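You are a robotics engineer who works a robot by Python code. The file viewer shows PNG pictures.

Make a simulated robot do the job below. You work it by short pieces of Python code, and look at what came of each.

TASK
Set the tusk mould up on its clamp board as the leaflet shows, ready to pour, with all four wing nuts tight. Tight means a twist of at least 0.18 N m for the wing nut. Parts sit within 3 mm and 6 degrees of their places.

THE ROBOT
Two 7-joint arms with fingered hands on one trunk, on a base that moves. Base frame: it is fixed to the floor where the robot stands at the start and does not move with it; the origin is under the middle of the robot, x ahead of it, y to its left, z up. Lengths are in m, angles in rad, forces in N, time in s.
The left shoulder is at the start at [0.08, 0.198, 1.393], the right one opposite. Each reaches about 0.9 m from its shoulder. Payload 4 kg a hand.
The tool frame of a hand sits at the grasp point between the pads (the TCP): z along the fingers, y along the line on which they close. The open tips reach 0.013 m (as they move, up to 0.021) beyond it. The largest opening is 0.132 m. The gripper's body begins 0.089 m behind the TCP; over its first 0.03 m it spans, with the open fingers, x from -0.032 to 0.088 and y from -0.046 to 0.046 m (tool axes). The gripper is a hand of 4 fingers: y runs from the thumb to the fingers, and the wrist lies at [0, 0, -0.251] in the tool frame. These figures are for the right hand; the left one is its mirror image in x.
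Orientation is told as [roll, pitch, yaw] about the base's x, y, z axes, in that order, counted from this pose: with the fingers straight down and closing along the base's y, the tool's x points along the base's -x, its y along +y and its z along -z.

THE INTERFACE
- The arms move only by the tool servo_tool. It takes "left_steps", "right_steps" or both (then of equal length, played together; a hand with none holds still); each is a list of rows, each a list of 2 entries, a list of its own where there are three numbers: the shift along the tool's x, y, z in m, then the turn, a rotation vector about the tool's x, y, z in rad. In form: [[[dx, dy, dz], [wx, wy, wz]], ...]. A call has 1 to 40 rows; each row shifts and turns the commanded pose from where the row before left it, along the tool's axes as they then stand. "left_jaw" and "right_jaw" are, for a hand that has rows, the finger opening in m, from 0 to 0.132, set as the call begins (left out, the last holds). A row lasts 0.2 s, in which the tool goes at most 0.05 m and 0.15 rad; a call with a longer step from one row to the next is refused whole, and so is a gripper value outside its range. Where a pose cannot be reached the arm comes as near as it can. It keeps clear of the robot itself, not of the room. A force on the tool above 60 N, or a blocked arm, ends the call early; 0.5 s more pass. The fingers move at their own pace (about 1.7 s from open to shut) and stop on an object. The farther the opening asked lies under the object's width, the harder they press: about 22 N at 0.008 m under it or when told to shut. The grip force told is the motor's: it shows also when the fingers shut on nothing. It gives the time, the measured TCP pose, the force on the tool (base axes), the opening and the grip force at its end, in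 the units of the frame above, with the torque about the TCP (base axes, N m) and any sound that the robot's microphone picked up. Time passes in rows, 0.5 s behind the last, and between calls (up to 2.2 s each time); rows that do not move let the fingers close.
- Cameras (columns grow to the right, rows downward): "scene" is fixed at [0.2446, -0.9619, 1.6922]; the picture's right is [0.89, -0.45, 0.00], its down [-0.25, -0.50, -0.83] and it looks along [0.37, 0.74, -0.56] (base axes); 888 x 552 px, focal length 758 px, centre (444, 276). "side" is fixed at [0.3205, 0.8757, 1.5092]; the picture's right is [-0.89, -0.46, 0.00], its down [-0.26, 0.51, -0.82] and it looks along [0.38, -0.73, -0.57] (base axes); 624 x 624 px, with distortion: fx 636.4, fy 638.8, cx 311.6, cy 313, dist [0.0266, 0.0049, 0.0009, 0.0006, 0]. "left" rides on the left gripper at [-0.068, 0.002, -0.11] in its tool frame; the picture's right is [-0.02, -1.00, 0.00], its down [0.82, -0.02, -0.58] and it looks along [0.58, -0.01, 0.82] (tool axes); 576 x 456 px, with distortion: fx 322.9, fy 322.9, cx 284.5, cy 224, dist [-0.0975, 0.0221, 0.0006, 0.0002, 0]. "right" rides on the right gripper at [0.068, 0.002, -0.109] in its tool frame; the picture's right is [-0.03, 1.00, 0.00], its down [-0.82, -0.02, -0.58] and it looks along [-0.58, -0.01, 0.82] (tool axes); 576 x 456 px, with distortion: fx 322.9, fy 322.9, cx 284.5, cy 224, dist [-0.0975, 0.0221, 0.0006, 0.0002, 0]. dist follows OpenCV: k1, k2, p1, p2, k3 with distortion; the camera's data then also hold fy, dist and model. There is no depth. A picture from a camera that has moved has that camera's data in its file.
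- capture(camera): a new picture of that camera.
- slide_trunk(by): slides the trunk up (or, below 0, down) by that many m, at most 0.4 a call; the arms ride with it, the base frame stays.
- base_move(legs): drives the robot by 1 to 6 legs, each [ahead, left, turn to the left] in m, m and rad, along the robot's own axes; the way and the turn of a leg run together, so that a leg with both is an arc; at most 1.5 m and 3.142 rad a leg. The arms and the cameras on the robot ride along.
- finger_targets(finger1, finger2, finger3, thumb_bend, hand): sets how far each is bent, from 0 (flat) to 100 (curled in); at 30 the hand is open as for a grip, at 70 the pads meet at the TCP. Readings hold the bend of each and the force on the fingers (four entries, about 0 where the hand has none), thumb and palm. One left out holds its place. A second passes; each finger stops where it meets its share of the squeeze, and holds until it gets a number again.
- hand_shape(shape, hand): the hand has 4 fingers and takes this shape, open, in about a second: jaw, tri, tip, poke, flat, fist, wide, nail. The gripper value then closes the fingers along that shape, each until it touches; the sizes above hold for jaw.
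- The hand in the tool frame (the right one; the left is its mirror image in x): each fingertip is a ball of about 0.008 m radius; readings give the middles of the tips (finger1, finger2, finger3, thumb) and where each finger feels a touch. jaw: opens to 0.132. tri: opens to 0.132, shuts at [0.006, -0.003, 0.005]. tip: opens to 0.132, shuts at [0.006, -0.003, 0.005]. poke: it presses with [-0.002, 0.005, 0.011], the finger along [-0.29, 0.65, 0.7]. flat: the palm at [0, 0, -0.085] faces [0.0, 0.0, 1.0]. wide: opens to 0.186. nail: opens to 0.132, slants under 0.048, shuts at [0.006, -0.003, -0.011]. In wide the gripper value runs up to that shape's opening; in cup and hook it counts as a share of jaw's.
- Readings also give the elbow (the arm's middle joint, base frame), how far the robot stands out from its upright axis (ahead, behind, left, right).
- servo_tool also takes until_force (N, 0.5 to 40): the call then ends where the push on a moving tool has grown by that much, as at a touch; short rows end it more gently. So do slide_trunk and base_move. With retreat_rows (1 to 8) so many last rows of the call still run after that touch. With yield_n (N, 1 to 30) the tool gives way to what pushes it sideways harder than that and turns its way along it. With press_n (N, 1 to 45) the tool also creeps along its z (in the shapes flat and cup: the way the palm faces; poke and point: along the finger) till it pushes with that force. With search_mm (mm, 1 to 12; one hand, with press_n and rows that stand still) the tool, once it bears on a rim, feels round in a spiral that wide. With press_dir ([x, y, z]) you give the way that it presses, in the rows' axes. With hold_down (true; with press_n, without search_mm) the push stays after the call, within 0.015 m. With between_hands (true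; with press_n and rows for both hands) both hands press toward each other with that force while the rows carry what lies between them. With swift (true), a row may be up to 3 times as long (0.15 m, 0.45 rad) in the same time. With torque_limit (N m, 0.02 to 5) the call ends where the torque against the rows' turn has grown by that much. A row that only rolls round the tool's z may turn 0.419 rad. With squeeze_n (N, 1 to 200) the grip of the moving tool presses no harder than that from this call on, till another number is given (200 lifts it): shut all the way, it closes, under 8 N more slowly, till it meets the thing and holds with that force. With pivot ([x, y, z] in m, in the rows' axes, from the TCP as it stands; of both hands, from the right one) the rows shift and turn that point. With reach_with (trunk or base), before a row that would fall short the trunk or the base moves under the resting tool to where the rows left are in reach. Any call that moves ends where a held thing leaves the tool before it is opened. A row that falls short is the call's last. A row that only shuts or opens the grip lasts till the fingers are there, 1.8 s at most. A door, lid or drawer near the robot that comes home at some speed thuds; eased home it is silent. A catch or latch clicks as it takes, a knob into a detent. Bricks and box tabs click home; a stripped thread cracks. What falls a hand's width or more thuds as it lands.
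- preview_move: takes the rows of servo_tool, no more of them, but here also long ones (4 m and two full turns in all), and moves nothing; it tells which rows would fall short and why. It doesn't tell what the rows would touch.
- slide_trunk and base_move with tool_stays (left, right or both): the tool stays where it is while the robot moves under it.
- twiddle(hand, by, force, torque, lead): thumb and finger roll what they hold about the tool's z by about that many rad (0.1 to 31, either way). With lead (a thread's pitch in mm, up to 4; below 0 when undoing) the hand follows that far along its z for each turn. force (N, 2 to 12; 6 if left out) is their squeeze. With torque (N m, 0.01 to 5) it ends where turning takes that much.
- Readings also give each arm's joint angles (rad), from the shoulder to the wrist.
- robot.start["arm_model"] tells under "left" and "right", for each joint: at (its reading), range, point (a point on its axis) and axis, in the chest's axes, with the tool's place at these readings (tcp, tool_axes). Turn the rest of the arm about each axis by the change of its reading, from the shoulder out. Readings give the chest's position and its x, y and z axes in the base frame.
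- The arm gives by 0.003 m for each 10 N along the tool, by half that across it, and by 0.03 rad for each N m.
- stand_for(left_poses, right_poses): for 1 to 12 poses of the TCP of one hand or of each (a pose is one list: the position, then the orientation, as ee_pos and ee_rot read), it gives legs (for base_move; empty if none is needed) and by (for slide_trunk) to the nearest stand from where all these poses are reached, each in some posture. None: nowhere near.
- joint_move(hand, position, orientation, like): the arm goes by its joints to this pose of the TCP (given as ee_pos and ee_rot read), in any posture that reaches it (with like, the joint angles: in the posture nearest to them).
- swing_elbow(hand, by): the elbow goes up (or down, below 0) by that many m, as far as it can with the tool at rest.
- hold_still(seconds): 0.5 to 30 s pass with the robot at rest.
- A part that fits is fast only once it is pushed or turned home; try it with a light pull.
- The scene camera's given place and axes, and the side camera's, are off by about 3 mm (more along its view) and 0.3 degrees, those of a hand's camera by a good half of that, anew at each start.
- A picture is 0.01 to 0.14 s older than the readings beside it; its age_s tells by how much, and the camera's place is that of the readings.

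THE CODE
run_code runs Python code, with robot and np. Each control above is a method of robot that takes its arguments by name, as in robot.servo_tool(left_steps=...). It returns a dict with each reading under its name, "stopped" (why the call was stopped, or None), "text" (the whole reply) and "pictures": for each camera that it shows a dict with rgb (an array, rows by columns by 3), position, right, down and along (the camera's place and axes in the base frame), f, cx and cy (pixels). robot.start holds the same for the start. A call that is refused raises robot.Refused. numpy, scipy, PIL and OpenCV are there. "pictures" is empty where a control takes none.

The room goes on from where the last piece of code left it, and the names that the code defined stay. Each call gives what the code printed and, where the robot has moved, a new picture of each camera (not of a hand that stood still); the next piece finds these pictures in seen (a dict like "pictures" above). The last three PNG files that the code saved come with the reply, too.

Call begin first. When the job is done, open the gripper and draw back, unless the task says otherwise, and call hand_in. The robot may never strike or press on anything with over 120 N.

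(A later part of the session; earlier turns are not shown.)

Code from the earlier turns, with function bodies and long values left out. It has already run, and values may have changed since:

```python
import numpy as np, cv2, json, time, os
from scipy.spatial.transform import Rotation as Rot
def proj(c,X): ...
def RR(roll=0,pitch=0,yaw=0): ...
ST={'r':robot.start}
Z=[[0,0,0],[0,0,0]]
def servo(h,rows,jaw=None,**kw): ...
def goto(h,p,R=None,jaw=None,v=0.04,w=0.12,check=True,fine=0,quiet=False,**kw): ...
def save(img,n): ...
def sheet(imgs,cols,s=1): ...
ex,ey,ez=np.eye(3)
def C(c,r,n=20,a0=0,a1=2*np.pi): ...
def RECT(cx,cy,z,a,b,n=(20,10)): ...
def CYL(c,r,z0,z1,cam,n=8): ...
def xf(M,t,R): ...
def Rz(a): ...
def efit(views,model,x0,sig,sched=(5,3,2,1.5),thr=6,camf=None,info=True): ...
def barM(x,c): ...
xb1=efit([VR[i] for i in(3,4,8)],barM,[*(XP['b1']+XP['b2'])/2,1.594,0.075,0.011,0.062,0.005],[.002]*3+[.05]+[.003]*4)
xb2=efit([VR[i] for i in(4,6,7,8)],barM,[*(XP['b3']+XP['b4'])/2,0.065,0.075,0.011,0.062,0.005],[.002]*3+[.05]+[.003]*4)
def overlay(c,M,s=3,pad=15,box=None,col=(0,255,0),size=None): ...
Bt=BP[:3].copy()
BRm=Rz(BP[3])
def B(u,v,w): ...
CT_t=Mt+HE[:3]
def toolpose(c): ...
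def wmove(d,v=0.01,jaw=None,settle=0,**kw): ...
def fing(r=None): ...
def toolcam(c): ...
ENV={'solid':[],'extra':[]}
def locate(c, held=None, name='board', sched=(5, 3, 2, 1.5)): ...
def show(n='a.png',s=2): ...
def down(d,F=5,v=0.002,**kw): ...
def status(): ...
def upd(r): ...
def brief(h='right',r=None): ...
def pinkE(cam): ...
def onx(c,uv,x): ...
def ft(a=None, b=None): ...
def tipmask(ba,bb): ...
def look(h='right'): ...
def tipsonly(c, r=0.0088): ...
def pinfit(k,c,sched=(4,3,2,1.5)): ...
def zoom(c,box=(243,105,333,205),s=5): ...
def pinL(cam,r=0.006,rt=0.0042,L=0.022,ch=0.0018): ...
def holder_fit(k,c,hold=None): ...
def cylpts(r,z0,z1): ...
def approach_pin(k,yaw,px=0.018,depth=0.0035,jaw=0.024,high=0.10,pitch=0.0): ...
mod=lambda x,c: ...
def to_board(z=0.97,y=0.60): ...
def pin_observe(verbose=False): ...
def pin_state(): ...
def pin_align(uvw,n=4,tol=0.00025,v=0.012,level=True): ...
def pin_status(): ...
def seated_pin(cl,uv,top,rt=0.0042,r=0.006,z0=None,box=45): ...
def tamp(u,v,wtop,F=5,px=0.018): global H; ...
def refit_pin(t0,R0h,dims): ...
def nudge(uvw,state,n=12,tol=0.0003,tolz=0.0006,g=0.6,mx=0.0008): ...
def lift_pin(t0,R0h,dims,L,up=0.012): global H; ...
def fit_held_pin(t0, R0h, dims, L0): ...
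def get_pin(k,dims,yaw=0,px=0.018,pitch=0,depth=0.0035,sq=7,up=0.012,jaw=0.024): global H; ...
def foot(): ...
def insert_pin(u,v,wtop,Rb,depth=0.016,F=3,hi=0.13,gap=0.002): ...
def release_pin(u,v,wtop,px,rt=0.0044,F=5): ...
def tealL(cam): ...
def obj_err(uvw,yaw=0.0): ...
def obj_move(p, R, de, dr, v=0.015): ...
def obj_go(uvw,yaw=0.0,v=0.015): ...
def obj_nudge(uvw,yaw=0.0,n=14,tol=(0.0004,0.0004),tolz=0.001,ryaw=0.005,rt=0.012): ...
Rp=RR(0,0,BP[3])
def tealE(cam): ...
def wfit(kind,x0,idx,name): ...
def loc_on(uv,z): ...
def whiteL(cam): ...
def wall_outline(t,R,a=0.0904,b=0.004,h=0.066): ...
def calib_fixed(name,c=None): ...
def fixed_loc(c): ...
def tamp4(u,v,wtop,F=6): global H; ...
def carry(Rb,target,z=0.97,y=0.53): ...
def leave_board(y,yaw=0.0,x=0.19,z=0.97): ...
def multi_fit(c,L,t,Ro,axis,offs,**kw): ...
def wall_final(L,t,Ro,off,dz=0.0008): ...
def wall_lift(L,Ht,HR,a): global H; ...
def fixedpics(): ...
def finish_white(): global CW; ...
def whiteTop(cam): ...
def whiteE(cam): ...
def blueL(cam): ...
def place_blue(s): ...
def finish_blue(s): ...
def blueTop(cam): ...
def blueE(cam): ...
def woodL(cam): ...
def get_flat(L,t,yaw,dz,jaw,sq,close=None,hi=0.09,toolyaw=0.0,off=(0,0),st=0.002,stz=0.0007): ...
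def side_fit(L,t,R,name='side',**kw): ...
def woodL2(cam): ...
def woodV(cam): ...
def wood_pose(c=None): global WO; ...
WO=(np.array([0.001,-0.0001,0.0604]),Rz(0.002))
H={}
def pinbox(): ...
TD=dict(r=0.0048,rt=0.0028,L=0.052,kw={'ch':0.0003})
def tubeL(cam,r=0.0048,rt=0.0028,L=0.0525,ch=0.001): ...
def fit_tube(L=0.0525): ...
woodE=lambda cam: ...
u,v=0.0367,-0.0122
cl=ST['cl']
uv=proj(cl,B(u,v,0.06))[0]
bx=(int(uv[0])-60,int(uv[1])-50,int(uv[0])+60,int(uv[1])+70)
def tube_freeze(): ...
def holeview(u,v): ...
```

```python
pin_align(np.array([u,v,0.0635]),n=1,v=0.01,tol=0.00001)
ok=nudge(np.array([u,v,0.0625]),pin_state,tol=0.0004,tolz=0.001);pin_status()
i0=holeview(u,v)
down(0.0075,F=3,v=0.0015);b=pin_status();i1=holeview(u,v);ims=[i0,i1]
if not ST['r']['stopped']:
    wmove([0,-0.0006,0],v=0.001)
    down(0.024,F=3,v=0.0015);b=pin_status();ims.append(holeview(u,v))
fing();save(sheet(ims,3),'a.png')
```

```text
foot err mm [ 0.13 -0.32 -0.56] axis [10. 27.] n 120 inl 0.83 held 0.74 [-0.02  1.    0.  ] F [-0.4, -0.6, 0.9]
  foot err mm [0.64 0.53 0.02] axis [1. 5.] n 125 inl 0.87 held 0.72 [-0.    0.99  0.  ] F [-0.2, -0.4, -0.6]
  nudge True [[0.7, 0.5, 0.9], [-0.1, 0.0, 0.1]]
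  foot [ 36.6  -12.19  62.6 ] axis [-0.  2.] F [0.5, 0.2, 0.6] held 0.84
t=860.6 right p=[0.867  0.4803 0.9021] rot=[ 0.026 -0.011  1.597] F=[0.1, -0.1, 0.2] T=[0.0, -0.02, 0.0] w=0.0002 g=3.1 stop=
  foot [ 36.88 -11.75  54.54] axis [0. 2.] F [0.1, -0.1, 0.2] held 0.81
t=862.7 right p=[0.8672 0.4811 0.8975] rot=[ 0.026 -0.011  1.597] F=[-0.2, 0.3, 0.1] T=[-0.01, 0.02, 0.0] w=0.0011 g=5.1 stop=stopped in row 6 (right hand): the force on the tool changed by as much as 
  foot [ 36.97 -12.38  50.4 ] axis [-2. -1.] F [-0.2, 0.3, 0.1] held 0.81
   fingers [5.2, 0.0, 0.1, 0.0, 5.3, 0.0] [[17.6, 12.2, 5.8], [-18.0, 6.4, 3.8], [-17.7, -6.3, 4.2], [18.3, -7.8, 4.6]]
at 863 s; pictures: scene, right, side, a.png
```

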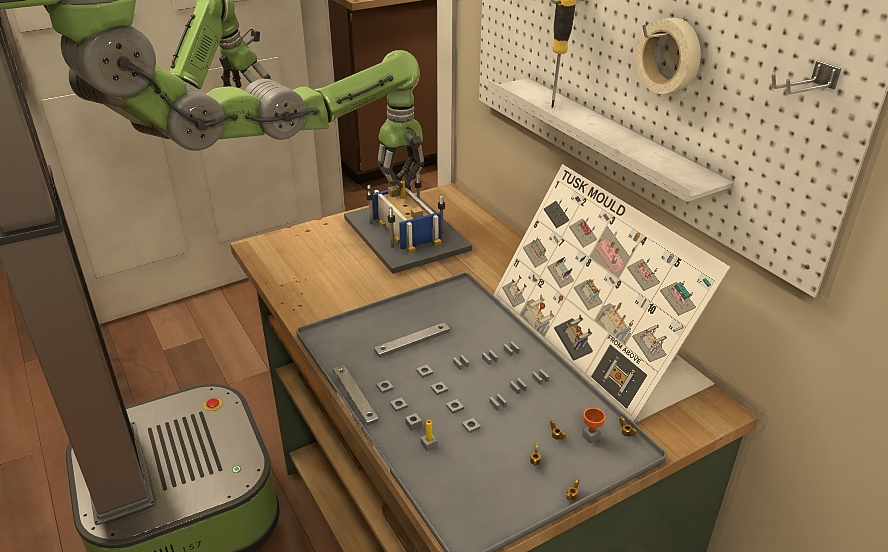

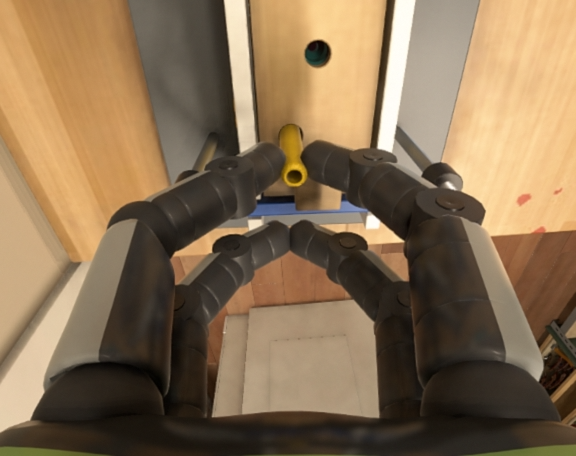

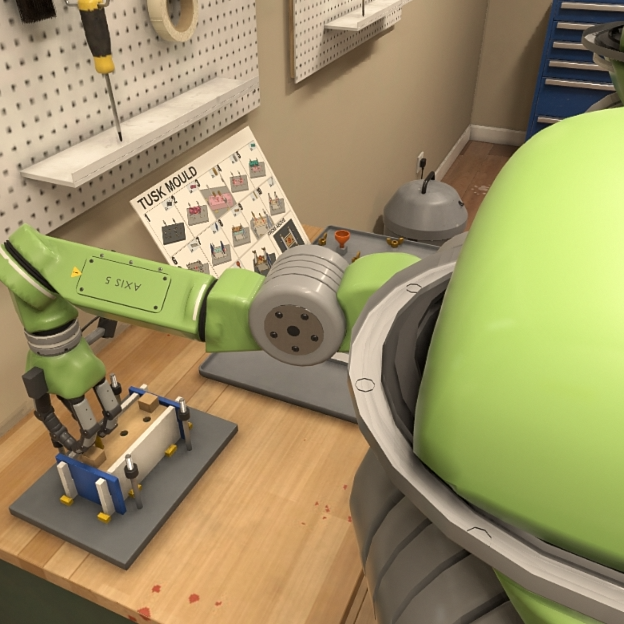

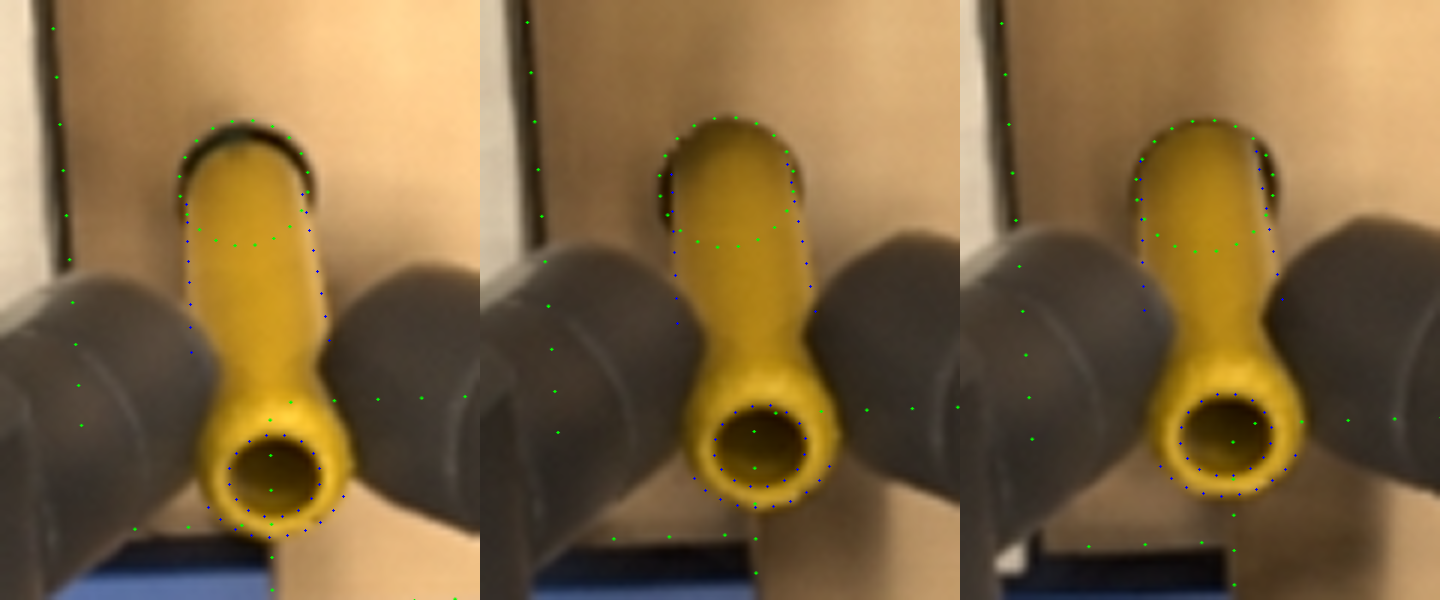

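```python
wmove(BRm@np.array([-0.0012,-0.0001,0]),v=0.0006,settle=1);b=pin_status();i0=holeview(u,v)
down(0.018,F=3,v=0.001);b=pin_status();fing();save(sheet([i0,holeview(u,v)],2),'a.png')
```

```text
foot [ 35.37 -12.74  50.58] axis [-1. 21.] F [0.7, 0.1, -0.1] held 0.95
t=866.6 right p=[0.8668 0.4788 0.8897] rot=[ 0.026 -0.011  1.597] F=[0.3, -0.2, 1.2] T=[-0.01, -0.01, 0.01] w=0.0023 g=6.6 stop=stopped in row 12 (right hand): the force on the tool changed by as much as
  foot [ 35.71 -12.68  42.5 ] axis [-2. 23.] F [0.3, -0.2, 1.2] held 0.89
   fingers [5.5, 0.0, 0.0, 0.0, 5.7, 0.1] [[17.5, 12.3, 5.4], [-18.0, 6.4, 3.8], [-17.9, -6.3, 4.7], [17.7, -8.5, 4.9]]
at 867 s; pictures: scene, right, side, a.png
```

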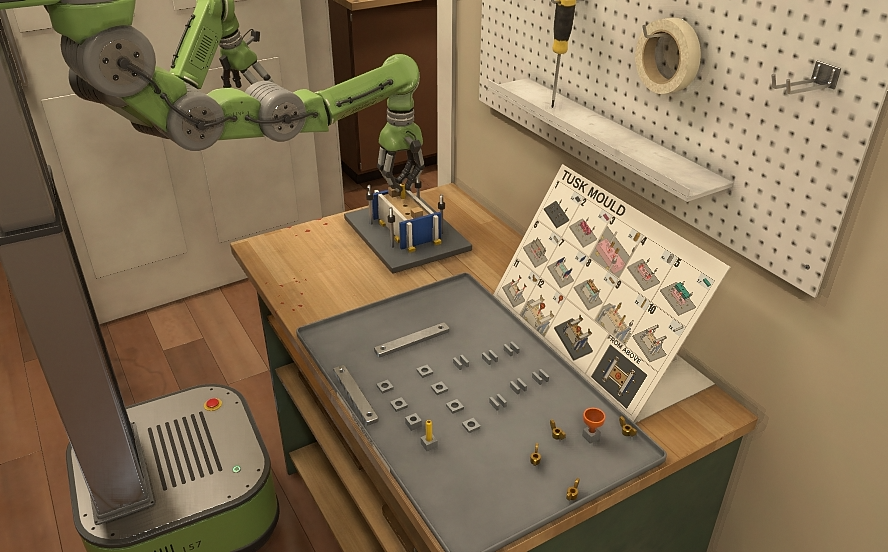

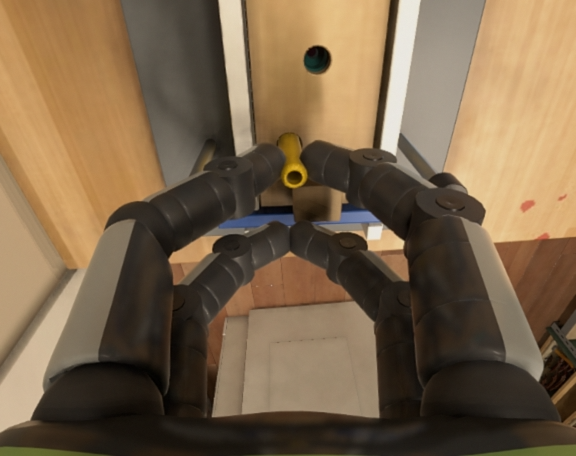

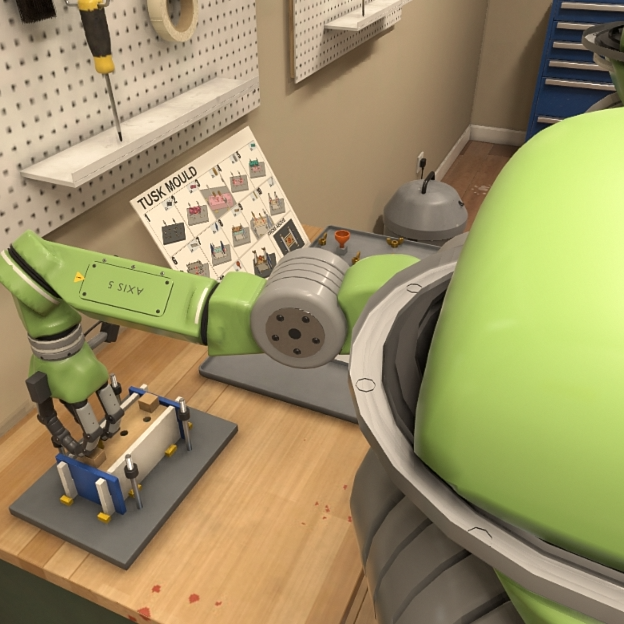

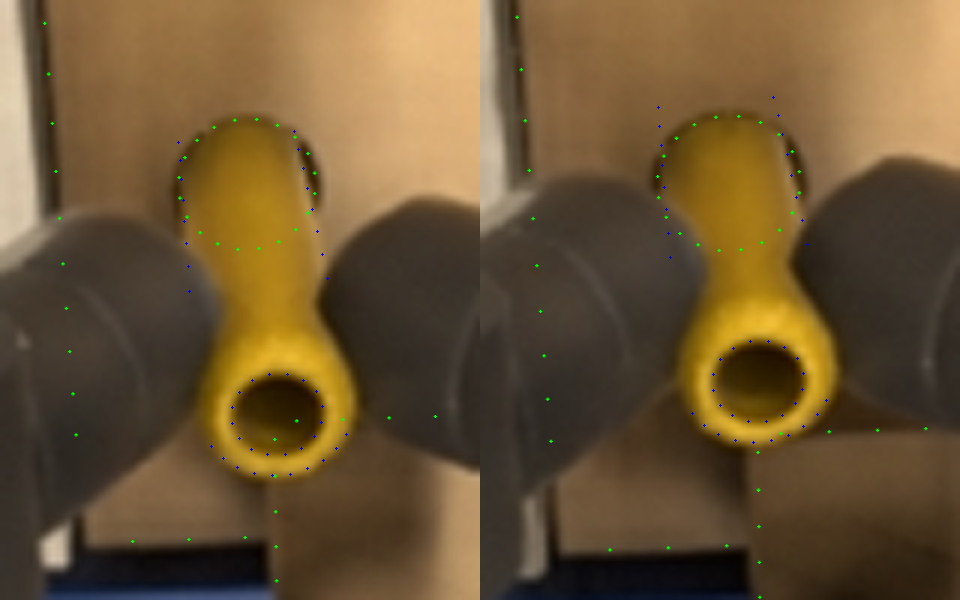

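```python
servo('right',[Z,Z],0.02);wmove([0,0,0.022],v=0.005,settle=1);H={}
def seated_tube(cl,uv,top):
    camB=BRm.T@(cl['position']-Bt)
    def mod(x,c):
        a=np.array(x[:3]);f=np.array([x[3],x[4],0.053]);z=(a-f)/np.linalg.norm(a-f);Rq=Rot.from_rotvec(np.cross(ez,z)).as_matrix()
        cam=camB-a;an=np.arctan2(cam[1],cam[0])
        M=np.vstack([C((0,0,0),0.00285,16),C((0,0,-0.001),0.00487,10,an+np.pi*0.62,an+np.pi*1.38),CYL(np.zeros(2),0.00487,-0.028,-0.004,cam,8)])
        return xf(xf(M,a,Rq),Bt,BRm)
    cc=dict(cl);cc['mask']=tipsonly(cl)
    x=efit([cc],mod,[*uv,top,*uv],[.0005,.0008,.003,.0003,.0005],sched=(6,4,2,1.5),thr=4,info=False);print('  seated tube',np.round(x*1e3,2),'inl %.2f'%ST['fit']['inl'])
    return overlay(cl,mod(x,cl),size=450,pad=25)
cl=locate(look(),name='');i0=seated_tube(cl,(0.0357,-0.0125),0.095)
tamp(0.0357,-0.012,0.097,F=4)
servo('right',[Z,Z],0.04);wmove([0,0,0.02],v=0.01,settle=1);cl=locate(look(),name='');i1=seated_tube(cl,(0.0357,-0.0125),0.095);wood_pose(cl)
save(sheet([i0,i1],2),'a.png')
```

```text
seated tube [ 35.52 -12.61  97.68  33.39 -12.99] inl 1.00
t=873.2 right p=[0.8646 0.4806 0.9065] rot=[ 0.023 -0.011  1.598] F=[-0.5, 0.1, 1.3] T=[-0.03, 0.04, -0.01] w=0.0 g=7.2 stop=stopped in row 6 (right hand): the force on the tool changed by as much as 
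t=874.1 right p=[0.8651 0.4806 0.9061] rot=[ 0.023 -0.009  1.598] F=[0.07, 0.25, 2.6] T=[-0.08, 0.04, 0.0] w=0.0 g=7.1 stop=
  tips at [ 35.3 -12.2 104. ]
  seated tube [ 36.12 -12.53  96.25  34.97 -12.57] inl 1.00
  wood [ 0.65 -0.1  59.48] [ -7.7 -12.7  -9.5] 96 inl 0.74
at 877 s; pictures: scene, right, side, a.png
```

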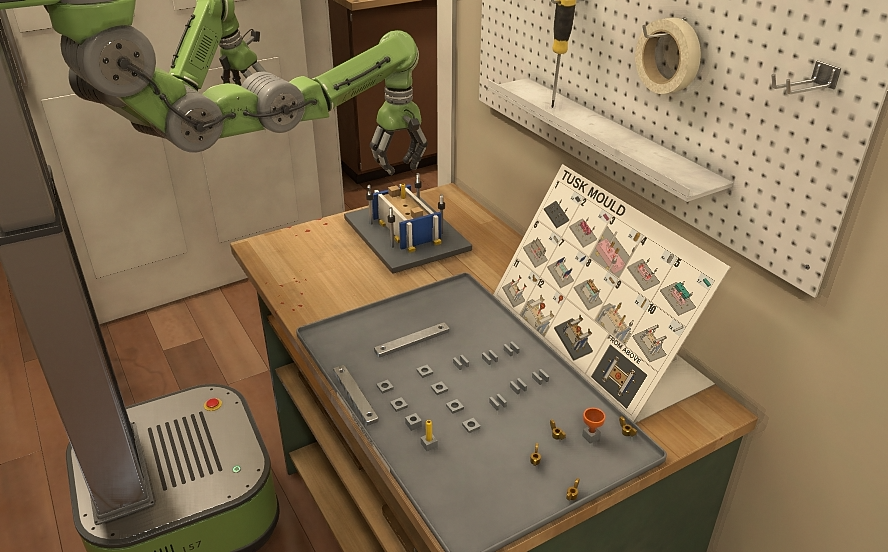

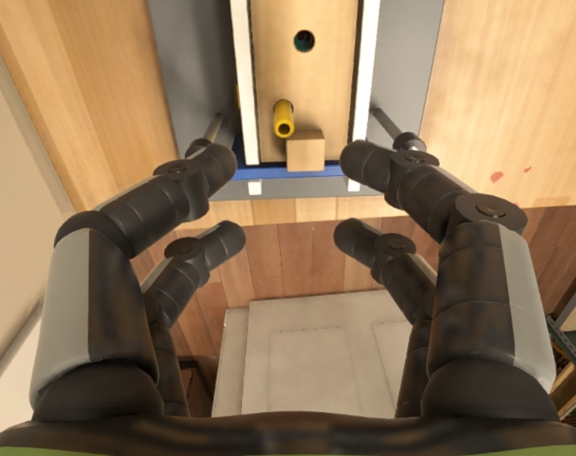

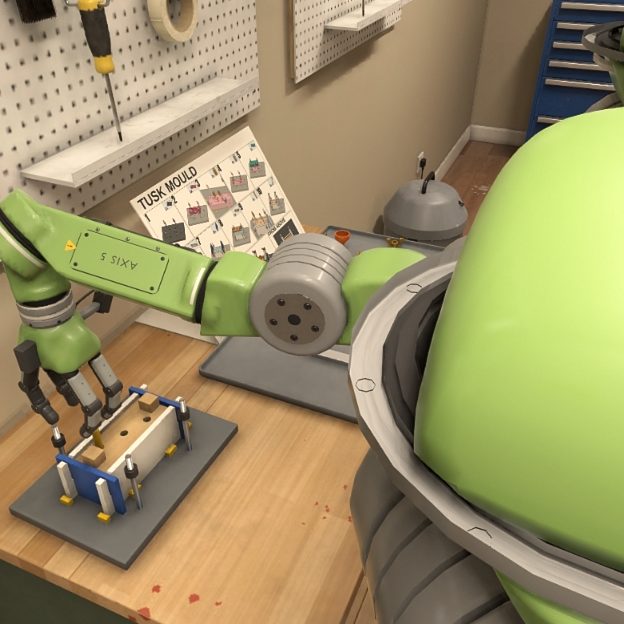

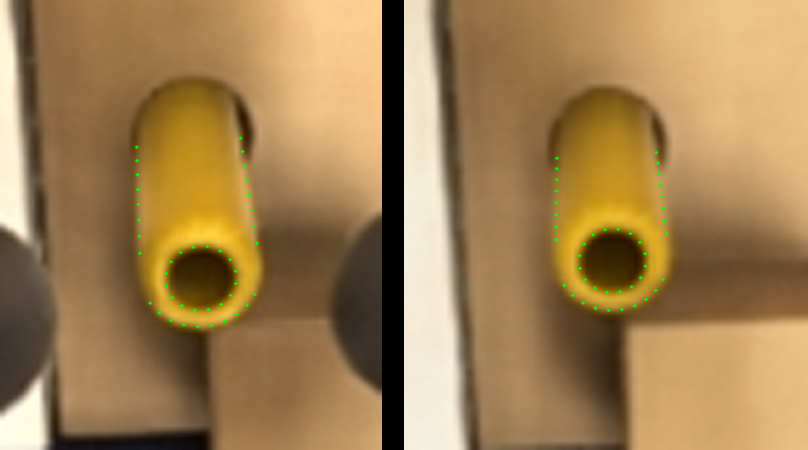

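```python
WO=(np.array([0.00065,-0.0001,0.0598]),Rz(-0.005))
leave_board(0.02,yaw=1.5997,x=0.12,z=0.99)
im=get_pin('t1',TD,yaw=1.5997,px=0.018,depth=0.005,sq=7,up=0.018)
i2=fit_tube();save(sheet([im[:,:1000],i2],2),'a.png')
```

```text
base [0.1178, 0.0161, -0.002] chest [0.121, 0.0154, 1.3122] None
  pin [ 0.6126 -0.19    0.8347] in tool [19.7   0.47 46.04] n 64 inl 0.92
  pin [ 0.6123 -0.189   0.8346] in tool [18.24  0.32 12.82] n 64 inl 0.92
  pin [ 0.6126 -0.1892  0.8353] in tool [17.41  0.04  1.66] n 62 inl 0.90
  pin [ 0.6122 -0.1895  0.8358] in tool [17.46 -0.44  0.06] n 59 inl 0.98
  pin [ 0.6135 -0.1893  0.8352] in tool [18.09  0.64  0.25] n 62 inl 0.90
  pin [ 0.6119 -0.1897  0.8361] in tool [18.24 -0.26  0.  ] n 62 inl 0.94
t=890.7 right p=[ 0.6104 -0.1724  0.8366] rot=[-0.001 -0.002  1.607] F=[-0.2, 0.4, 0.3] T=[-0.01, -0.01, 0.0] w=0.0233 g=0.0 stop=
t=892.5 right p=[ 0.6104 -0.1723  0.8366] rot=[-0.001 -0.002  1.607] F=[0.35, -0.13, -0.03] T=[0.01, 0.02, -0.01] w=0.0017 g=6.7 stop=
   fingers [7.2, 0.0, 0.1, 0.1, 7.2, 0.0] [[17.7, 12.0, 6.5], [-17.5, 5.9, 4.2], [-17.2, -6.6, 3.8], [18.0, -9.3, 4.8]]
  fit n=42 med=0.19 inl=0.71 [-0.0008  0.0006  0.0048  0.0028  0.049   0.0082]
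  top [17.6472  0.8805  3.4808] axis [-0.001   0.0084 -1.    ] foot [17.6956  0.4673 52.5091]
[18.13  2.03 17.79  0.44  4.87  2.86] {'n': np.int64(52), 'med': np.float64(0.07585883538946041), 'inl': np.float64(0.9615384615384616)}
  top [18.1298  2.0309  0.0026] axis [ 0.0064  0.0303 -0.9995] foot [17.7914  0.4423 52.4774]
at 895 s; pictures: scene, right, left, side, a.png
```

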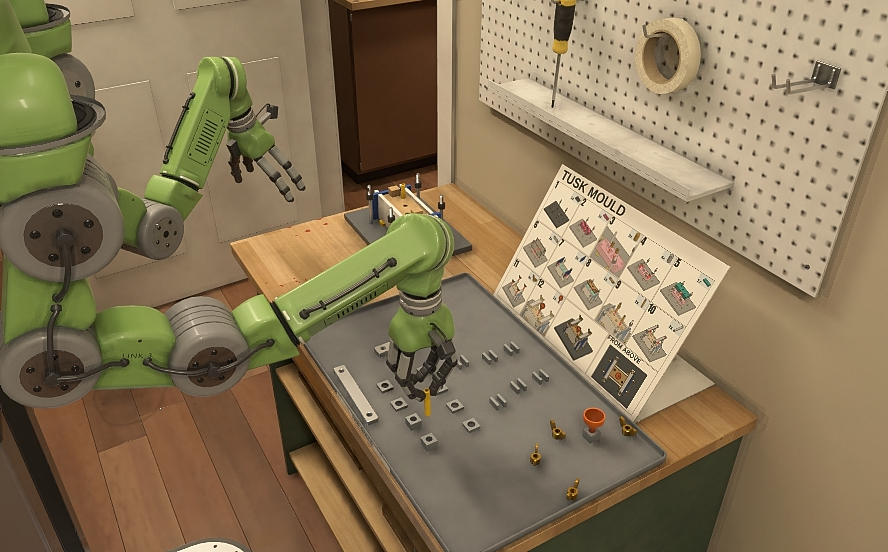

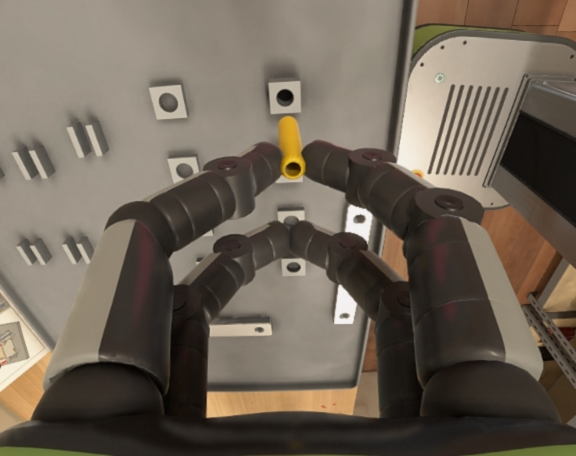

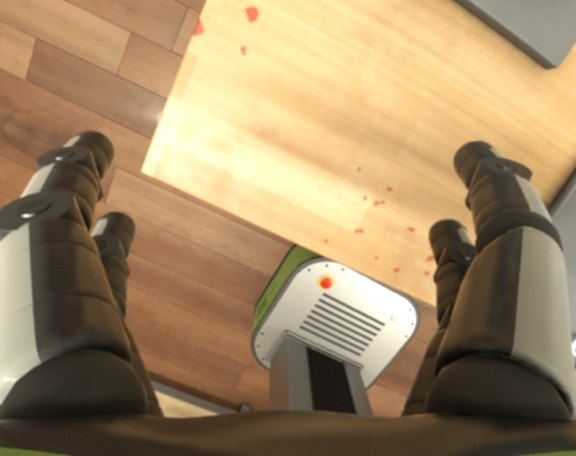

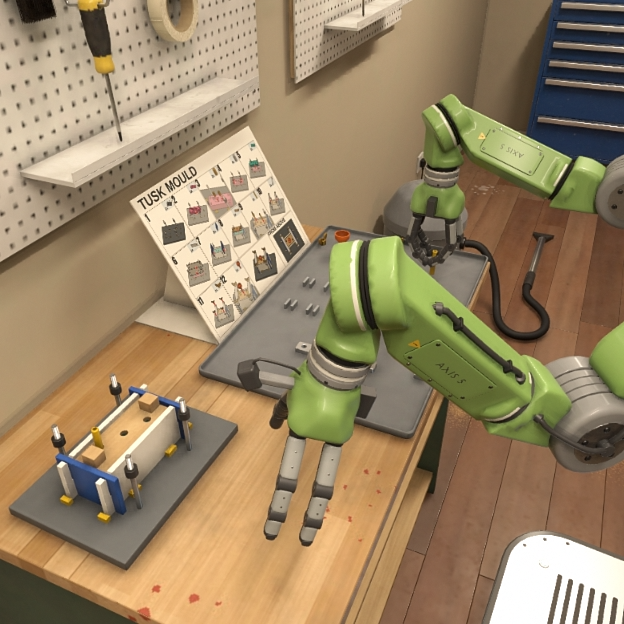

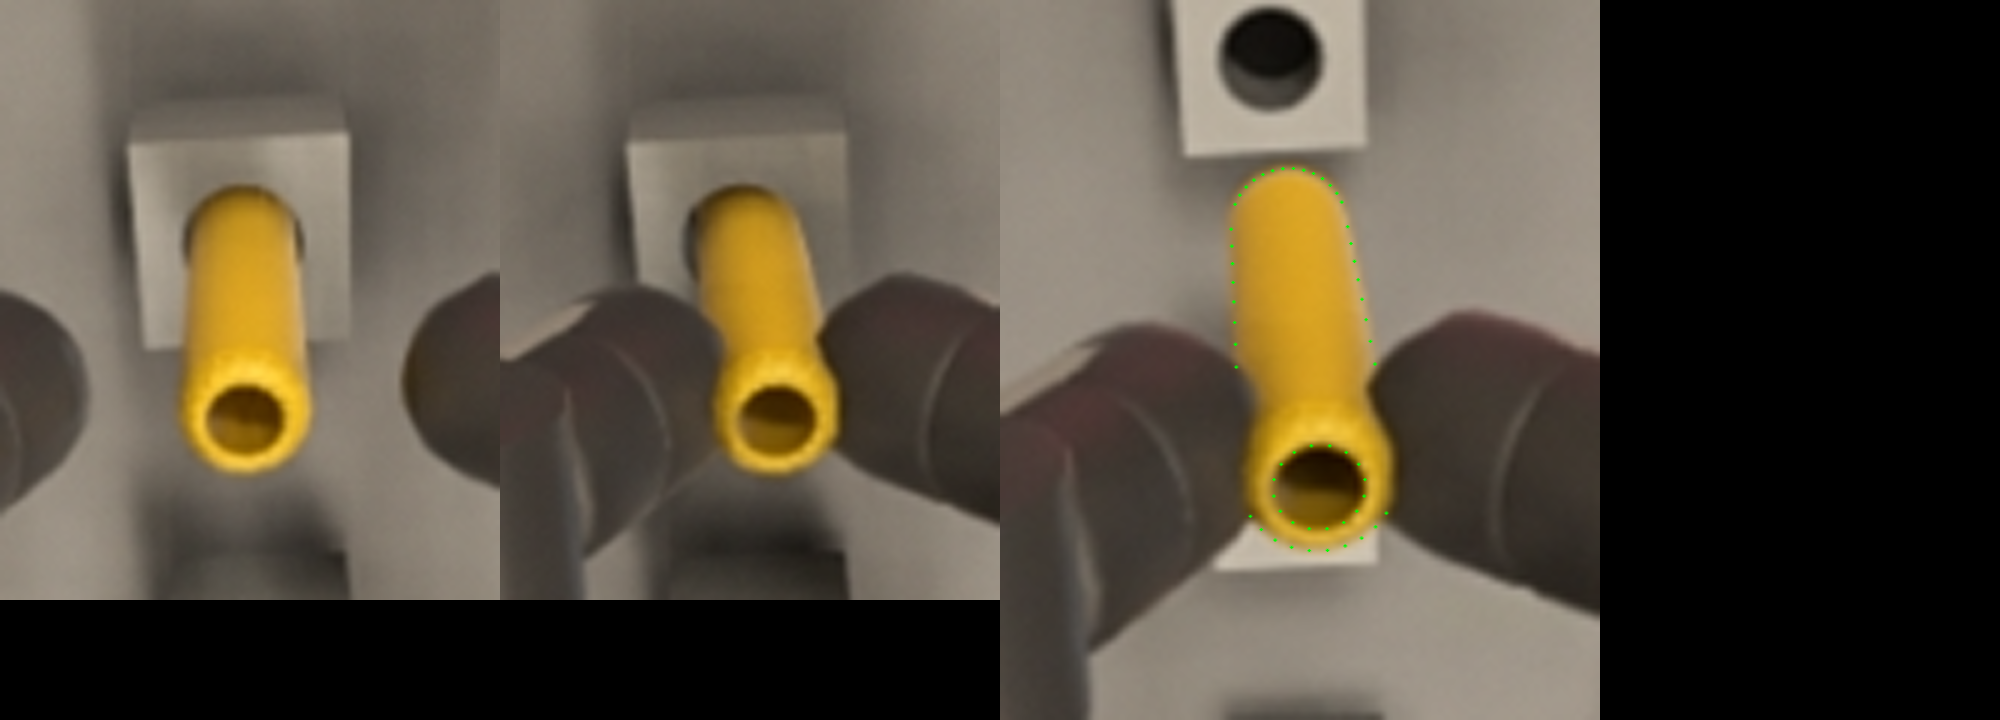

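```python
u,v=-0.0359,0.0118
carry(Rp,B(u,v,0.135)-Rp@foot(),z=1.01)
pin_align(np.array([u,v,0.088]),n=1,v=0.02,tol=1e-5)
H['t0'],H['R0']=H['t'].copy(),H['R'].copy();print(H['t']*1e3,H['R'][:,2],foot()*1e3)
i0=holeview(u,v);tube_freeze()
pin_align(np.array([u,v,0.064]),n=1,v=0.01,tol=1e-5)
ok=nudge(np.array([u,v,0.0625]),pin_state,tol=0.00035,tolz=0.001);pin_status()
save(sheet([i0,holeview(u,v)],2),'a.png')
```

```text
base [0.2259, 0.5362, 0.002] chest [0.2294, 0.5378, 1.3114] None
  foot err mm [-2.28 -2.41 48.52] axis [-11.  27.] n 281 inl 0.83 held 0.94 [ 0.07 -0.13  0.  ] F [0.5, 0.3, -1.2]
  foot err mm [-0.56  1.92  0.01] axis [ 5. -5.] n 268 inl 0.84 held 0.87 [ 0.08 -0.13  0.  ] F [0.7, 0.0, -0.6]
[18.2088  1.9013  0.0026] [ 0.0073  0.0245 -0.9997] [17.8243  0.6163 52.4854]
  foot err mm [-0.55  1.82 24.01] axis [ 5. -3.] n 267 inl 0.85 held 0.85 [-0.01 -0.01  0.  ] F [0.7, 0.0, -0.6]
  foot err mm [ 0.21 -0.24  0.47] axis [ 5. -7.] n 256 inl 0.89 held 0.95 [-0.   -0.03  0.  ] F [-0.2, 0.4, -0.2]
  nudge True [[0.2, -0.2, 2.0], [0.5, -0.3, 1.1], [-0.1, 0.2, 0.2]]
  foot [-36.02  12.    62.72] axis [ 5. -0.] F [-0.4, 0.0, 0.1] held 0.85
at 906 s; pictures: scene, right, left, side, a.png
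```

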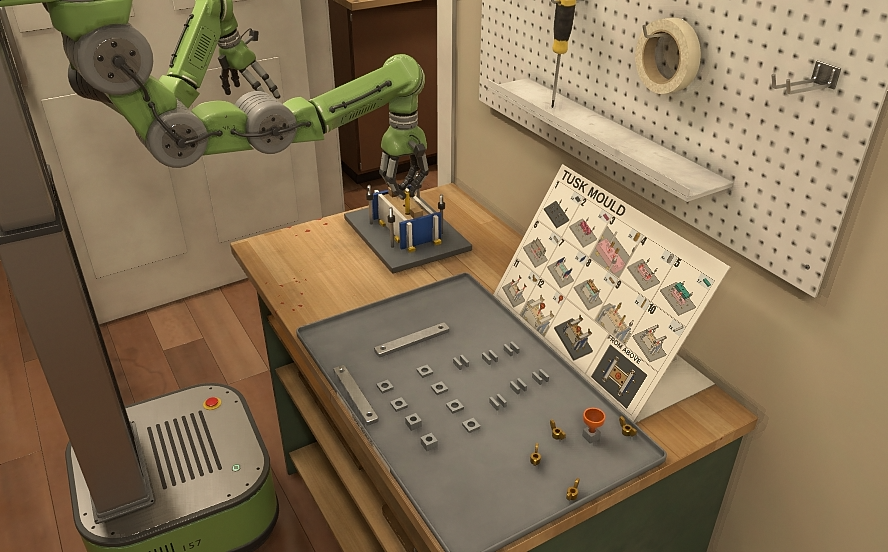

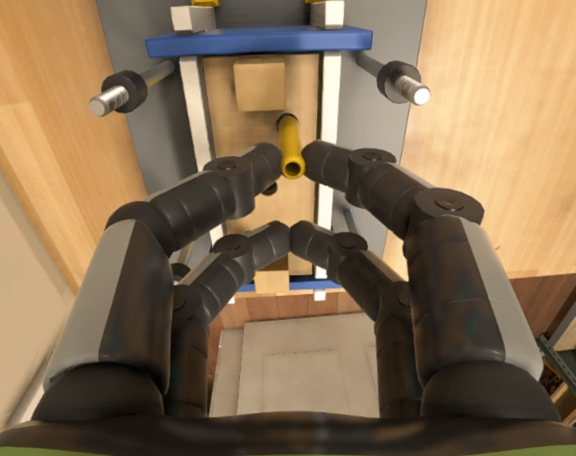

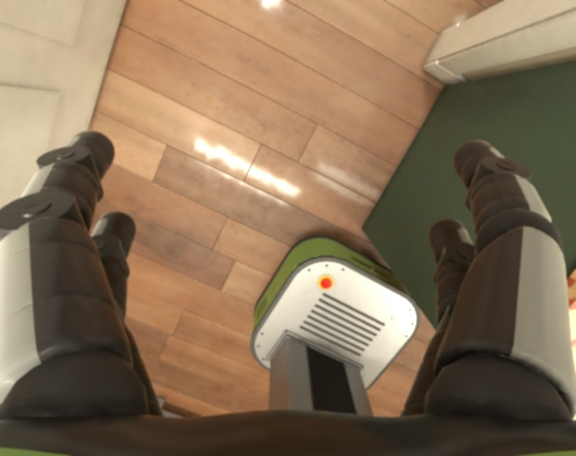

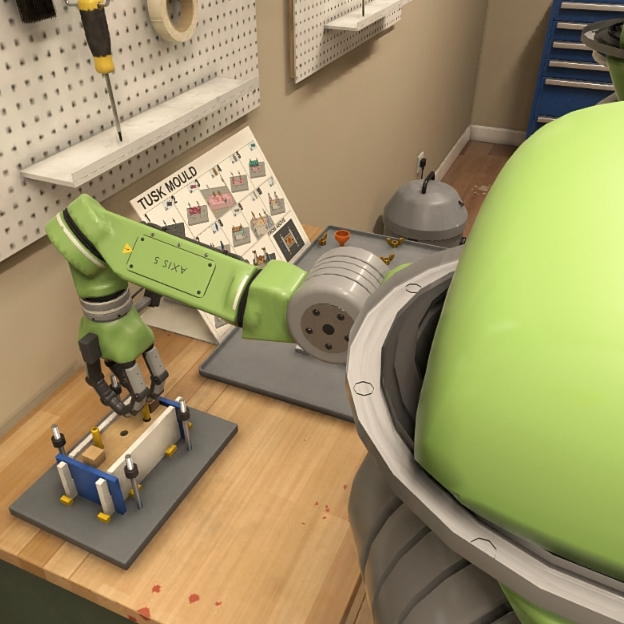

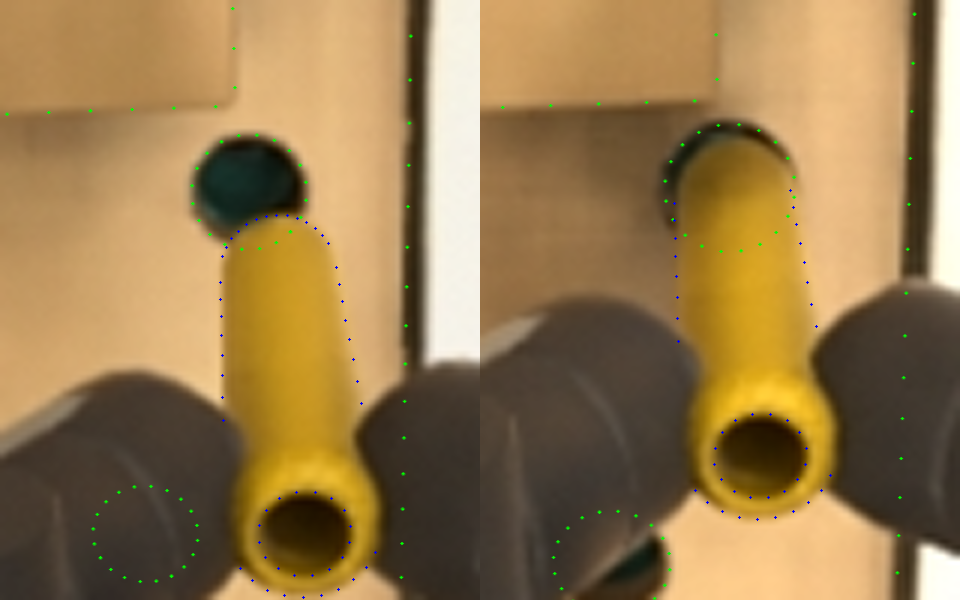

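```python
wmove(BRm@np.array([-0.0001,-0.0004,0]),v=0.0006,settle=1)
down(0.030,F=3,v=0.0012);b=pin_status();fing();save(holeview(u,v),'a.png')
```

```text
t=911.1 right p=[0.8449 0.4106 0.891 ] rot=[0.028 0.012 1.6  ] F=[0.0, -0.5, 2.0] T=[-0.02, 0.0, -0.01] w=0.0014 g=7.2 stop=stopped in row 19 (right hand): the force on the tool changed by as much as
  foot [-35.65  12.27  43.2 ] axis [  7. -18.] F [0.0, -0.5, 2.0] held 0.78
   fingers [7.0, 0.1, 0.0, 0.0, 7.1, 0.0] [[17.8, 11.1, 4.5], [-17.5, 5.9, 4.2], [-17.2, -6.6, 3.8], [17.6, -9.1, 5.7]]
at 911 s; pictures: scene, right, side, a.png
```

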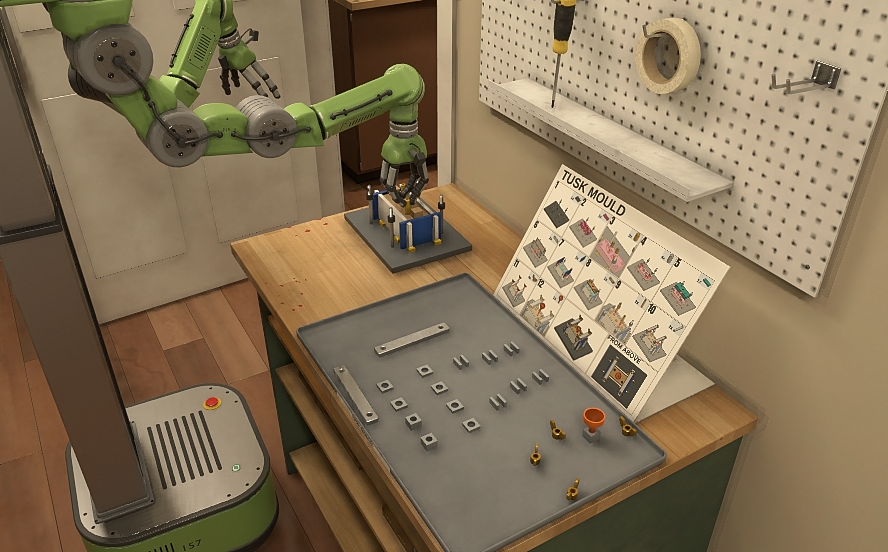

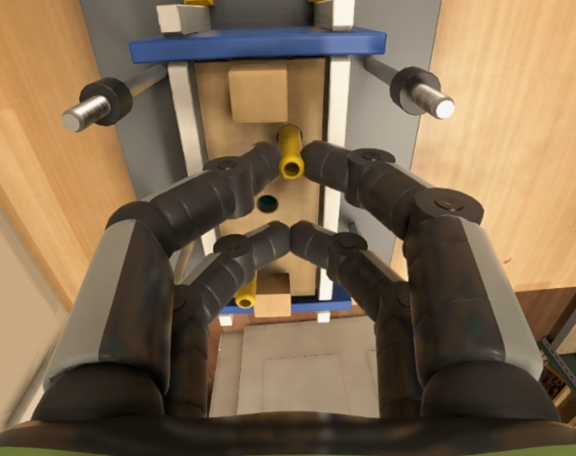

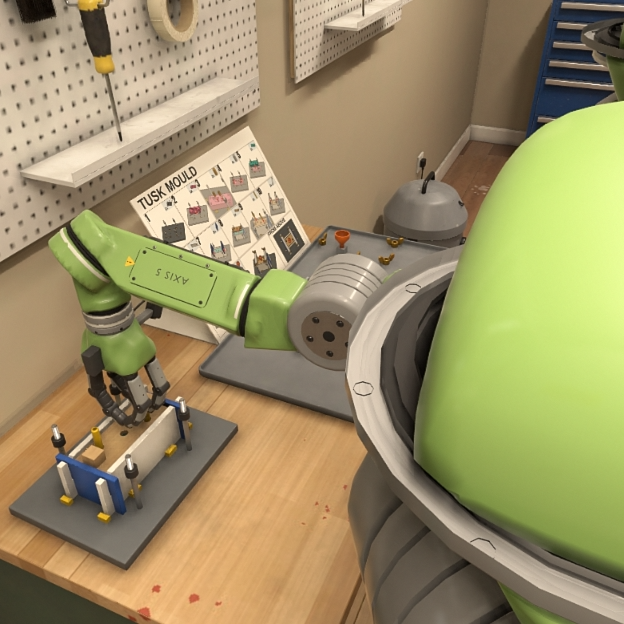

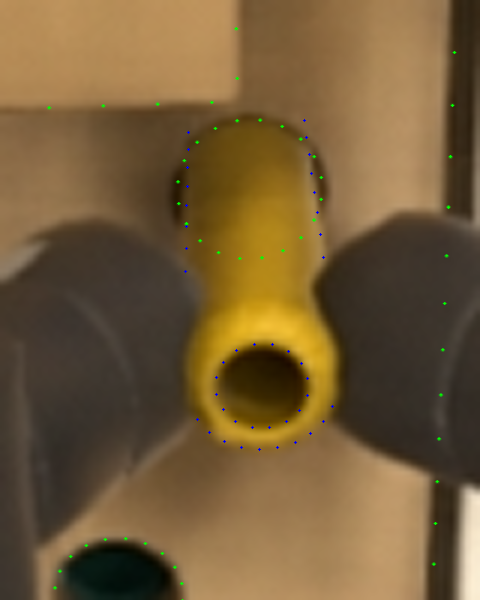

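```python
servo('right',[Z,Z],0.02);wmove([0,0,0.022],v=0.005,settle=1);H={}
tamp(-0.036,0.0118,0.097,F=4)
servo('right',[Z,Z],0.05);wmove([0,0,0.03],v=0.01,settle=1);cl=locate(look(),name='');i1=seated_tube(cl,(-0.036,0.0118),0.0955);i0=seated_tube(cl,(0.036,-0.0122),0.0955);wood_pose(cl)
save(sheet([i0,i1],2),'a.png')
leave_board(0.22,yaw=0.0638,x=0.15,z=0.99)
goto('right',[0.6997,0.0603,0.90],RR(0,0,0.0638),v=0.025,jaw=0.05);servo('right',[Z]*3)
c=look();print(xb1,xb2);save(overlay(c,barM(xb2,c),size=900,pad=30),'b.png')
```

```text
t=917.6 right p=[0.8437 0.4089 0.9062] rot=[0.028 0.012 1.6  ] F=[-0.1, 0.6, 0.9] T=[-0.02, -0.01, -0.03] w=0.0 g=6.8 stop=stopped in row 6 (right hand): the force on the tool changed by as much as 
t=918.5 right p=[0.8432 0.4088 0.9057] rot=[0.025 0.014 1.6  ] F=[0.17, 0.03, 3.34] T=[-0.09, -0.01, -0.04] w=0.0 g=6.8 stop=
  tips at [-36.3  11.9 103.9]
  seated tube [-36.14  12.12  95.41 -35.96  11.41] inl 0.88
  seated tube [ 37.15 -12.71  93.98  27.5  -11.54] inl 0.76
  wood [ 0.98 -0.28 58.92] [  7.3 -14.6   0.2] 180 inl 0.74
base [0.1515, 0.223, 0.006] chest [0.152, 0.2209, 1.3183] None
t=930.3 right p=[0.6978 0.0615 0.9012] rot=[0.    0.003 0.069] F=[0.7, 0.2, -0.1] T=[0.01, 0.02, -0.02] w=0.0497 g=0.0 stop=
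[ 0.5484 -0.0303  0.7932  1.5946  0.0754  0.0104  0.062   0.0051] [0.6997 0.0603 0.7928 0.0638 0.0754 0.0106 0.062  0.0049]
at 931 s; pictures: scene, right, left, side, a.png, b.png
```

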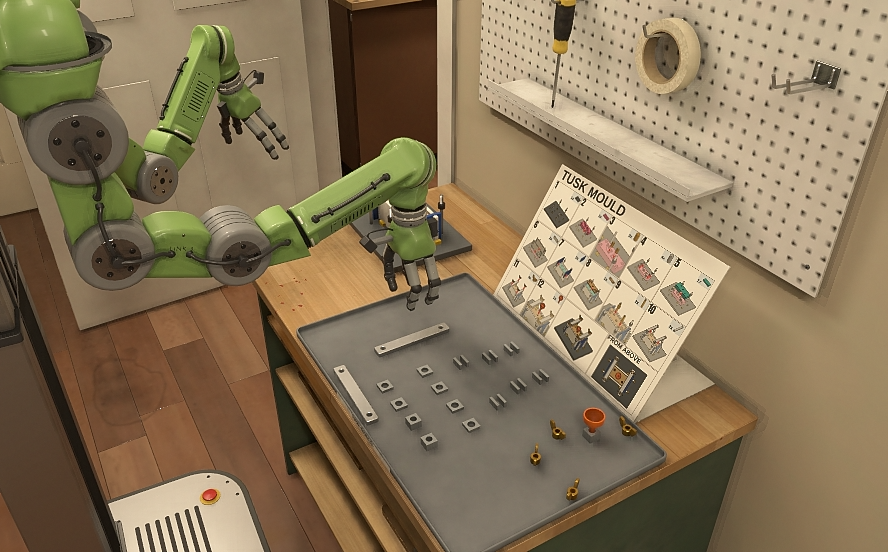

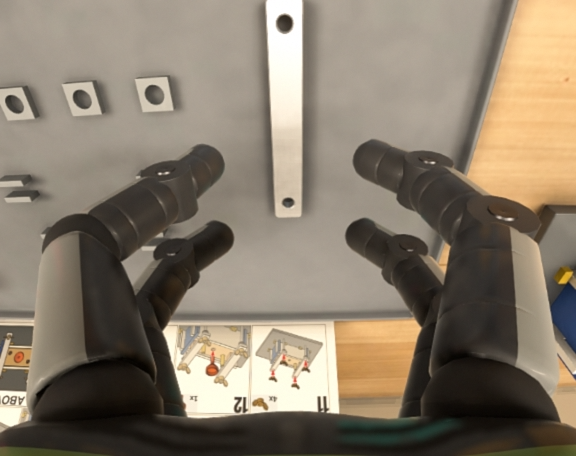

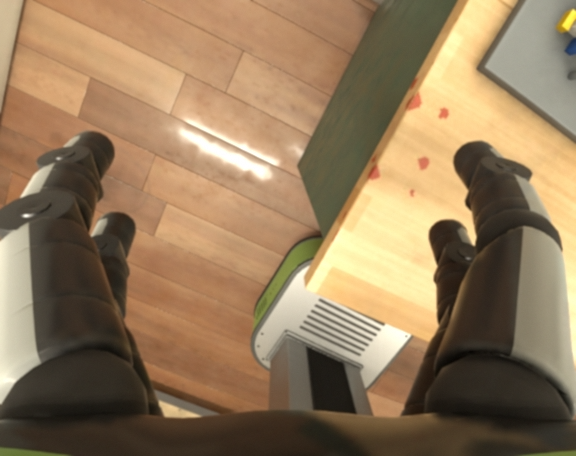

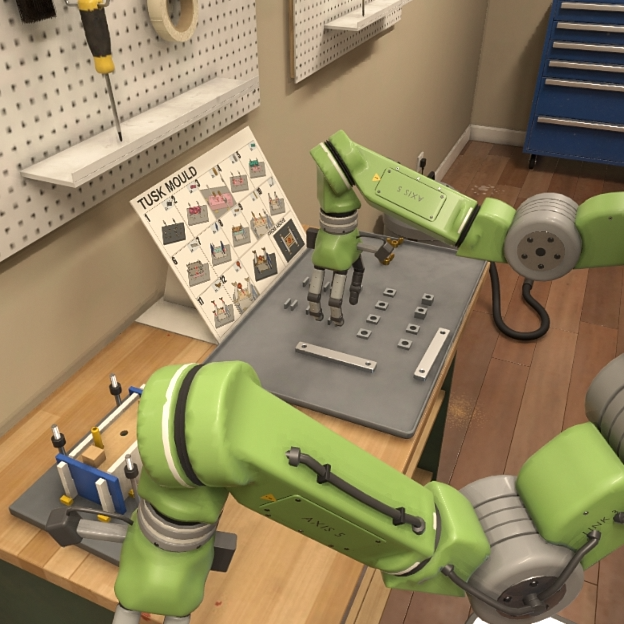

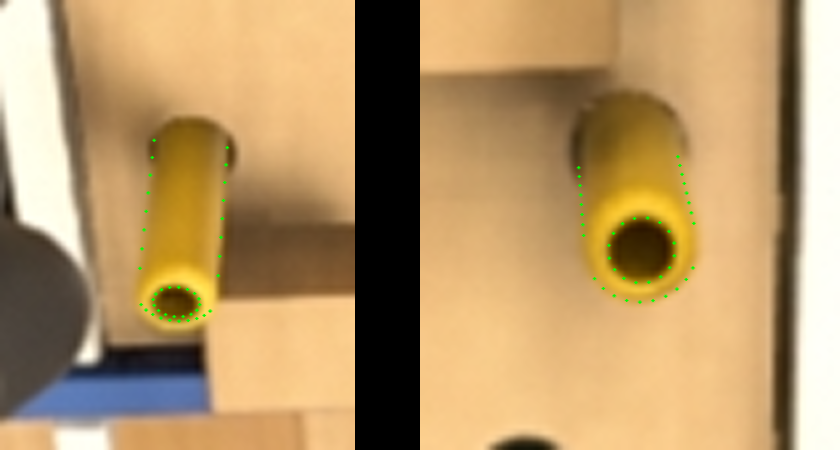

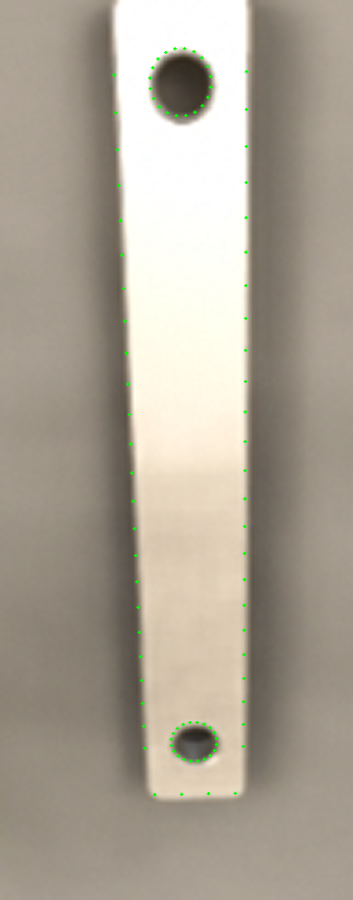

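```python
WO=(np.array([0.0007,-0.0002,0.0598]),Rz(-0.003))
def barL(cam):
    return np.vstack([RECT(0,0,0,0.0753,0.0103,(24,5))]+[C((i*0.062,0,0),0.0050) for i in(-1,1)])
Ht,HR=get_flat(barL,xb2[:3]+[0.0015,0,0],xb2[3],dz=0.0075,jaw=0.032,sq=16,off=(-0.012,0))
c=ST['c'];save(overlay(c,ST['Mp'],box=(0,0,576,456),s=2),'a.png');fing()
r=down(0.008,F=3,v=0.001);fing();c=look();p,R=toolpose(c);print(p)
```

```text
part n=98 med=0.42 inl=0.54 d(mm)=[-1.94  0.25  0.7 ] r(mrad)=[0.  0.  2.1]
  part n=97 med=0.70 inl=0.44 d(mm)=[ 0.87 -0.09 -0.39] r(mrad)=[0.  0.  0.7]
t=936.4 right p=[0.6877 0.0599 0.8004] rot=[ 0.002 -0.006  0.065] F=[0.19, 0.04, 0.1] T=[-0.01, 0.0, -0.02] w=0.0318 g=0.0 stop=
  part in tool [-11.5  -0.4   8.5] inl 0.50
   fingers [0.0, 0.1, 0.0, 0.1, 0.0, 0.1] [[18.4, 23.9, 4.9], [-18.0, 23.6, 5.5], [-17.9, -24.5, 5.0], [18.1, -23.6, 5.0]]
t=939.6 right p=[0.6876 0.0599 0.7991] rot=[ 0.002 -0.006  0.065] F=[0.8, -0.3, 0.9] T=[0.0, 0.0, -0.01] w=0.0319 g=0.0 stop=stopped in row 6 (right hand): the force on the tool changed by as much as 
   fingers [0.4, 0.0, 0.5, 0.0, 0.3, 0.1] [[18.4, 23.9, 4.9], [-18.0, 23.6, 5.5], [-17.9, -24.5, 5.0], [18.1, -23.6, 5.0]]
[0.6881 0.0598 0.7984]
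at 940 s; pictures: scene, right, side, a.png
```

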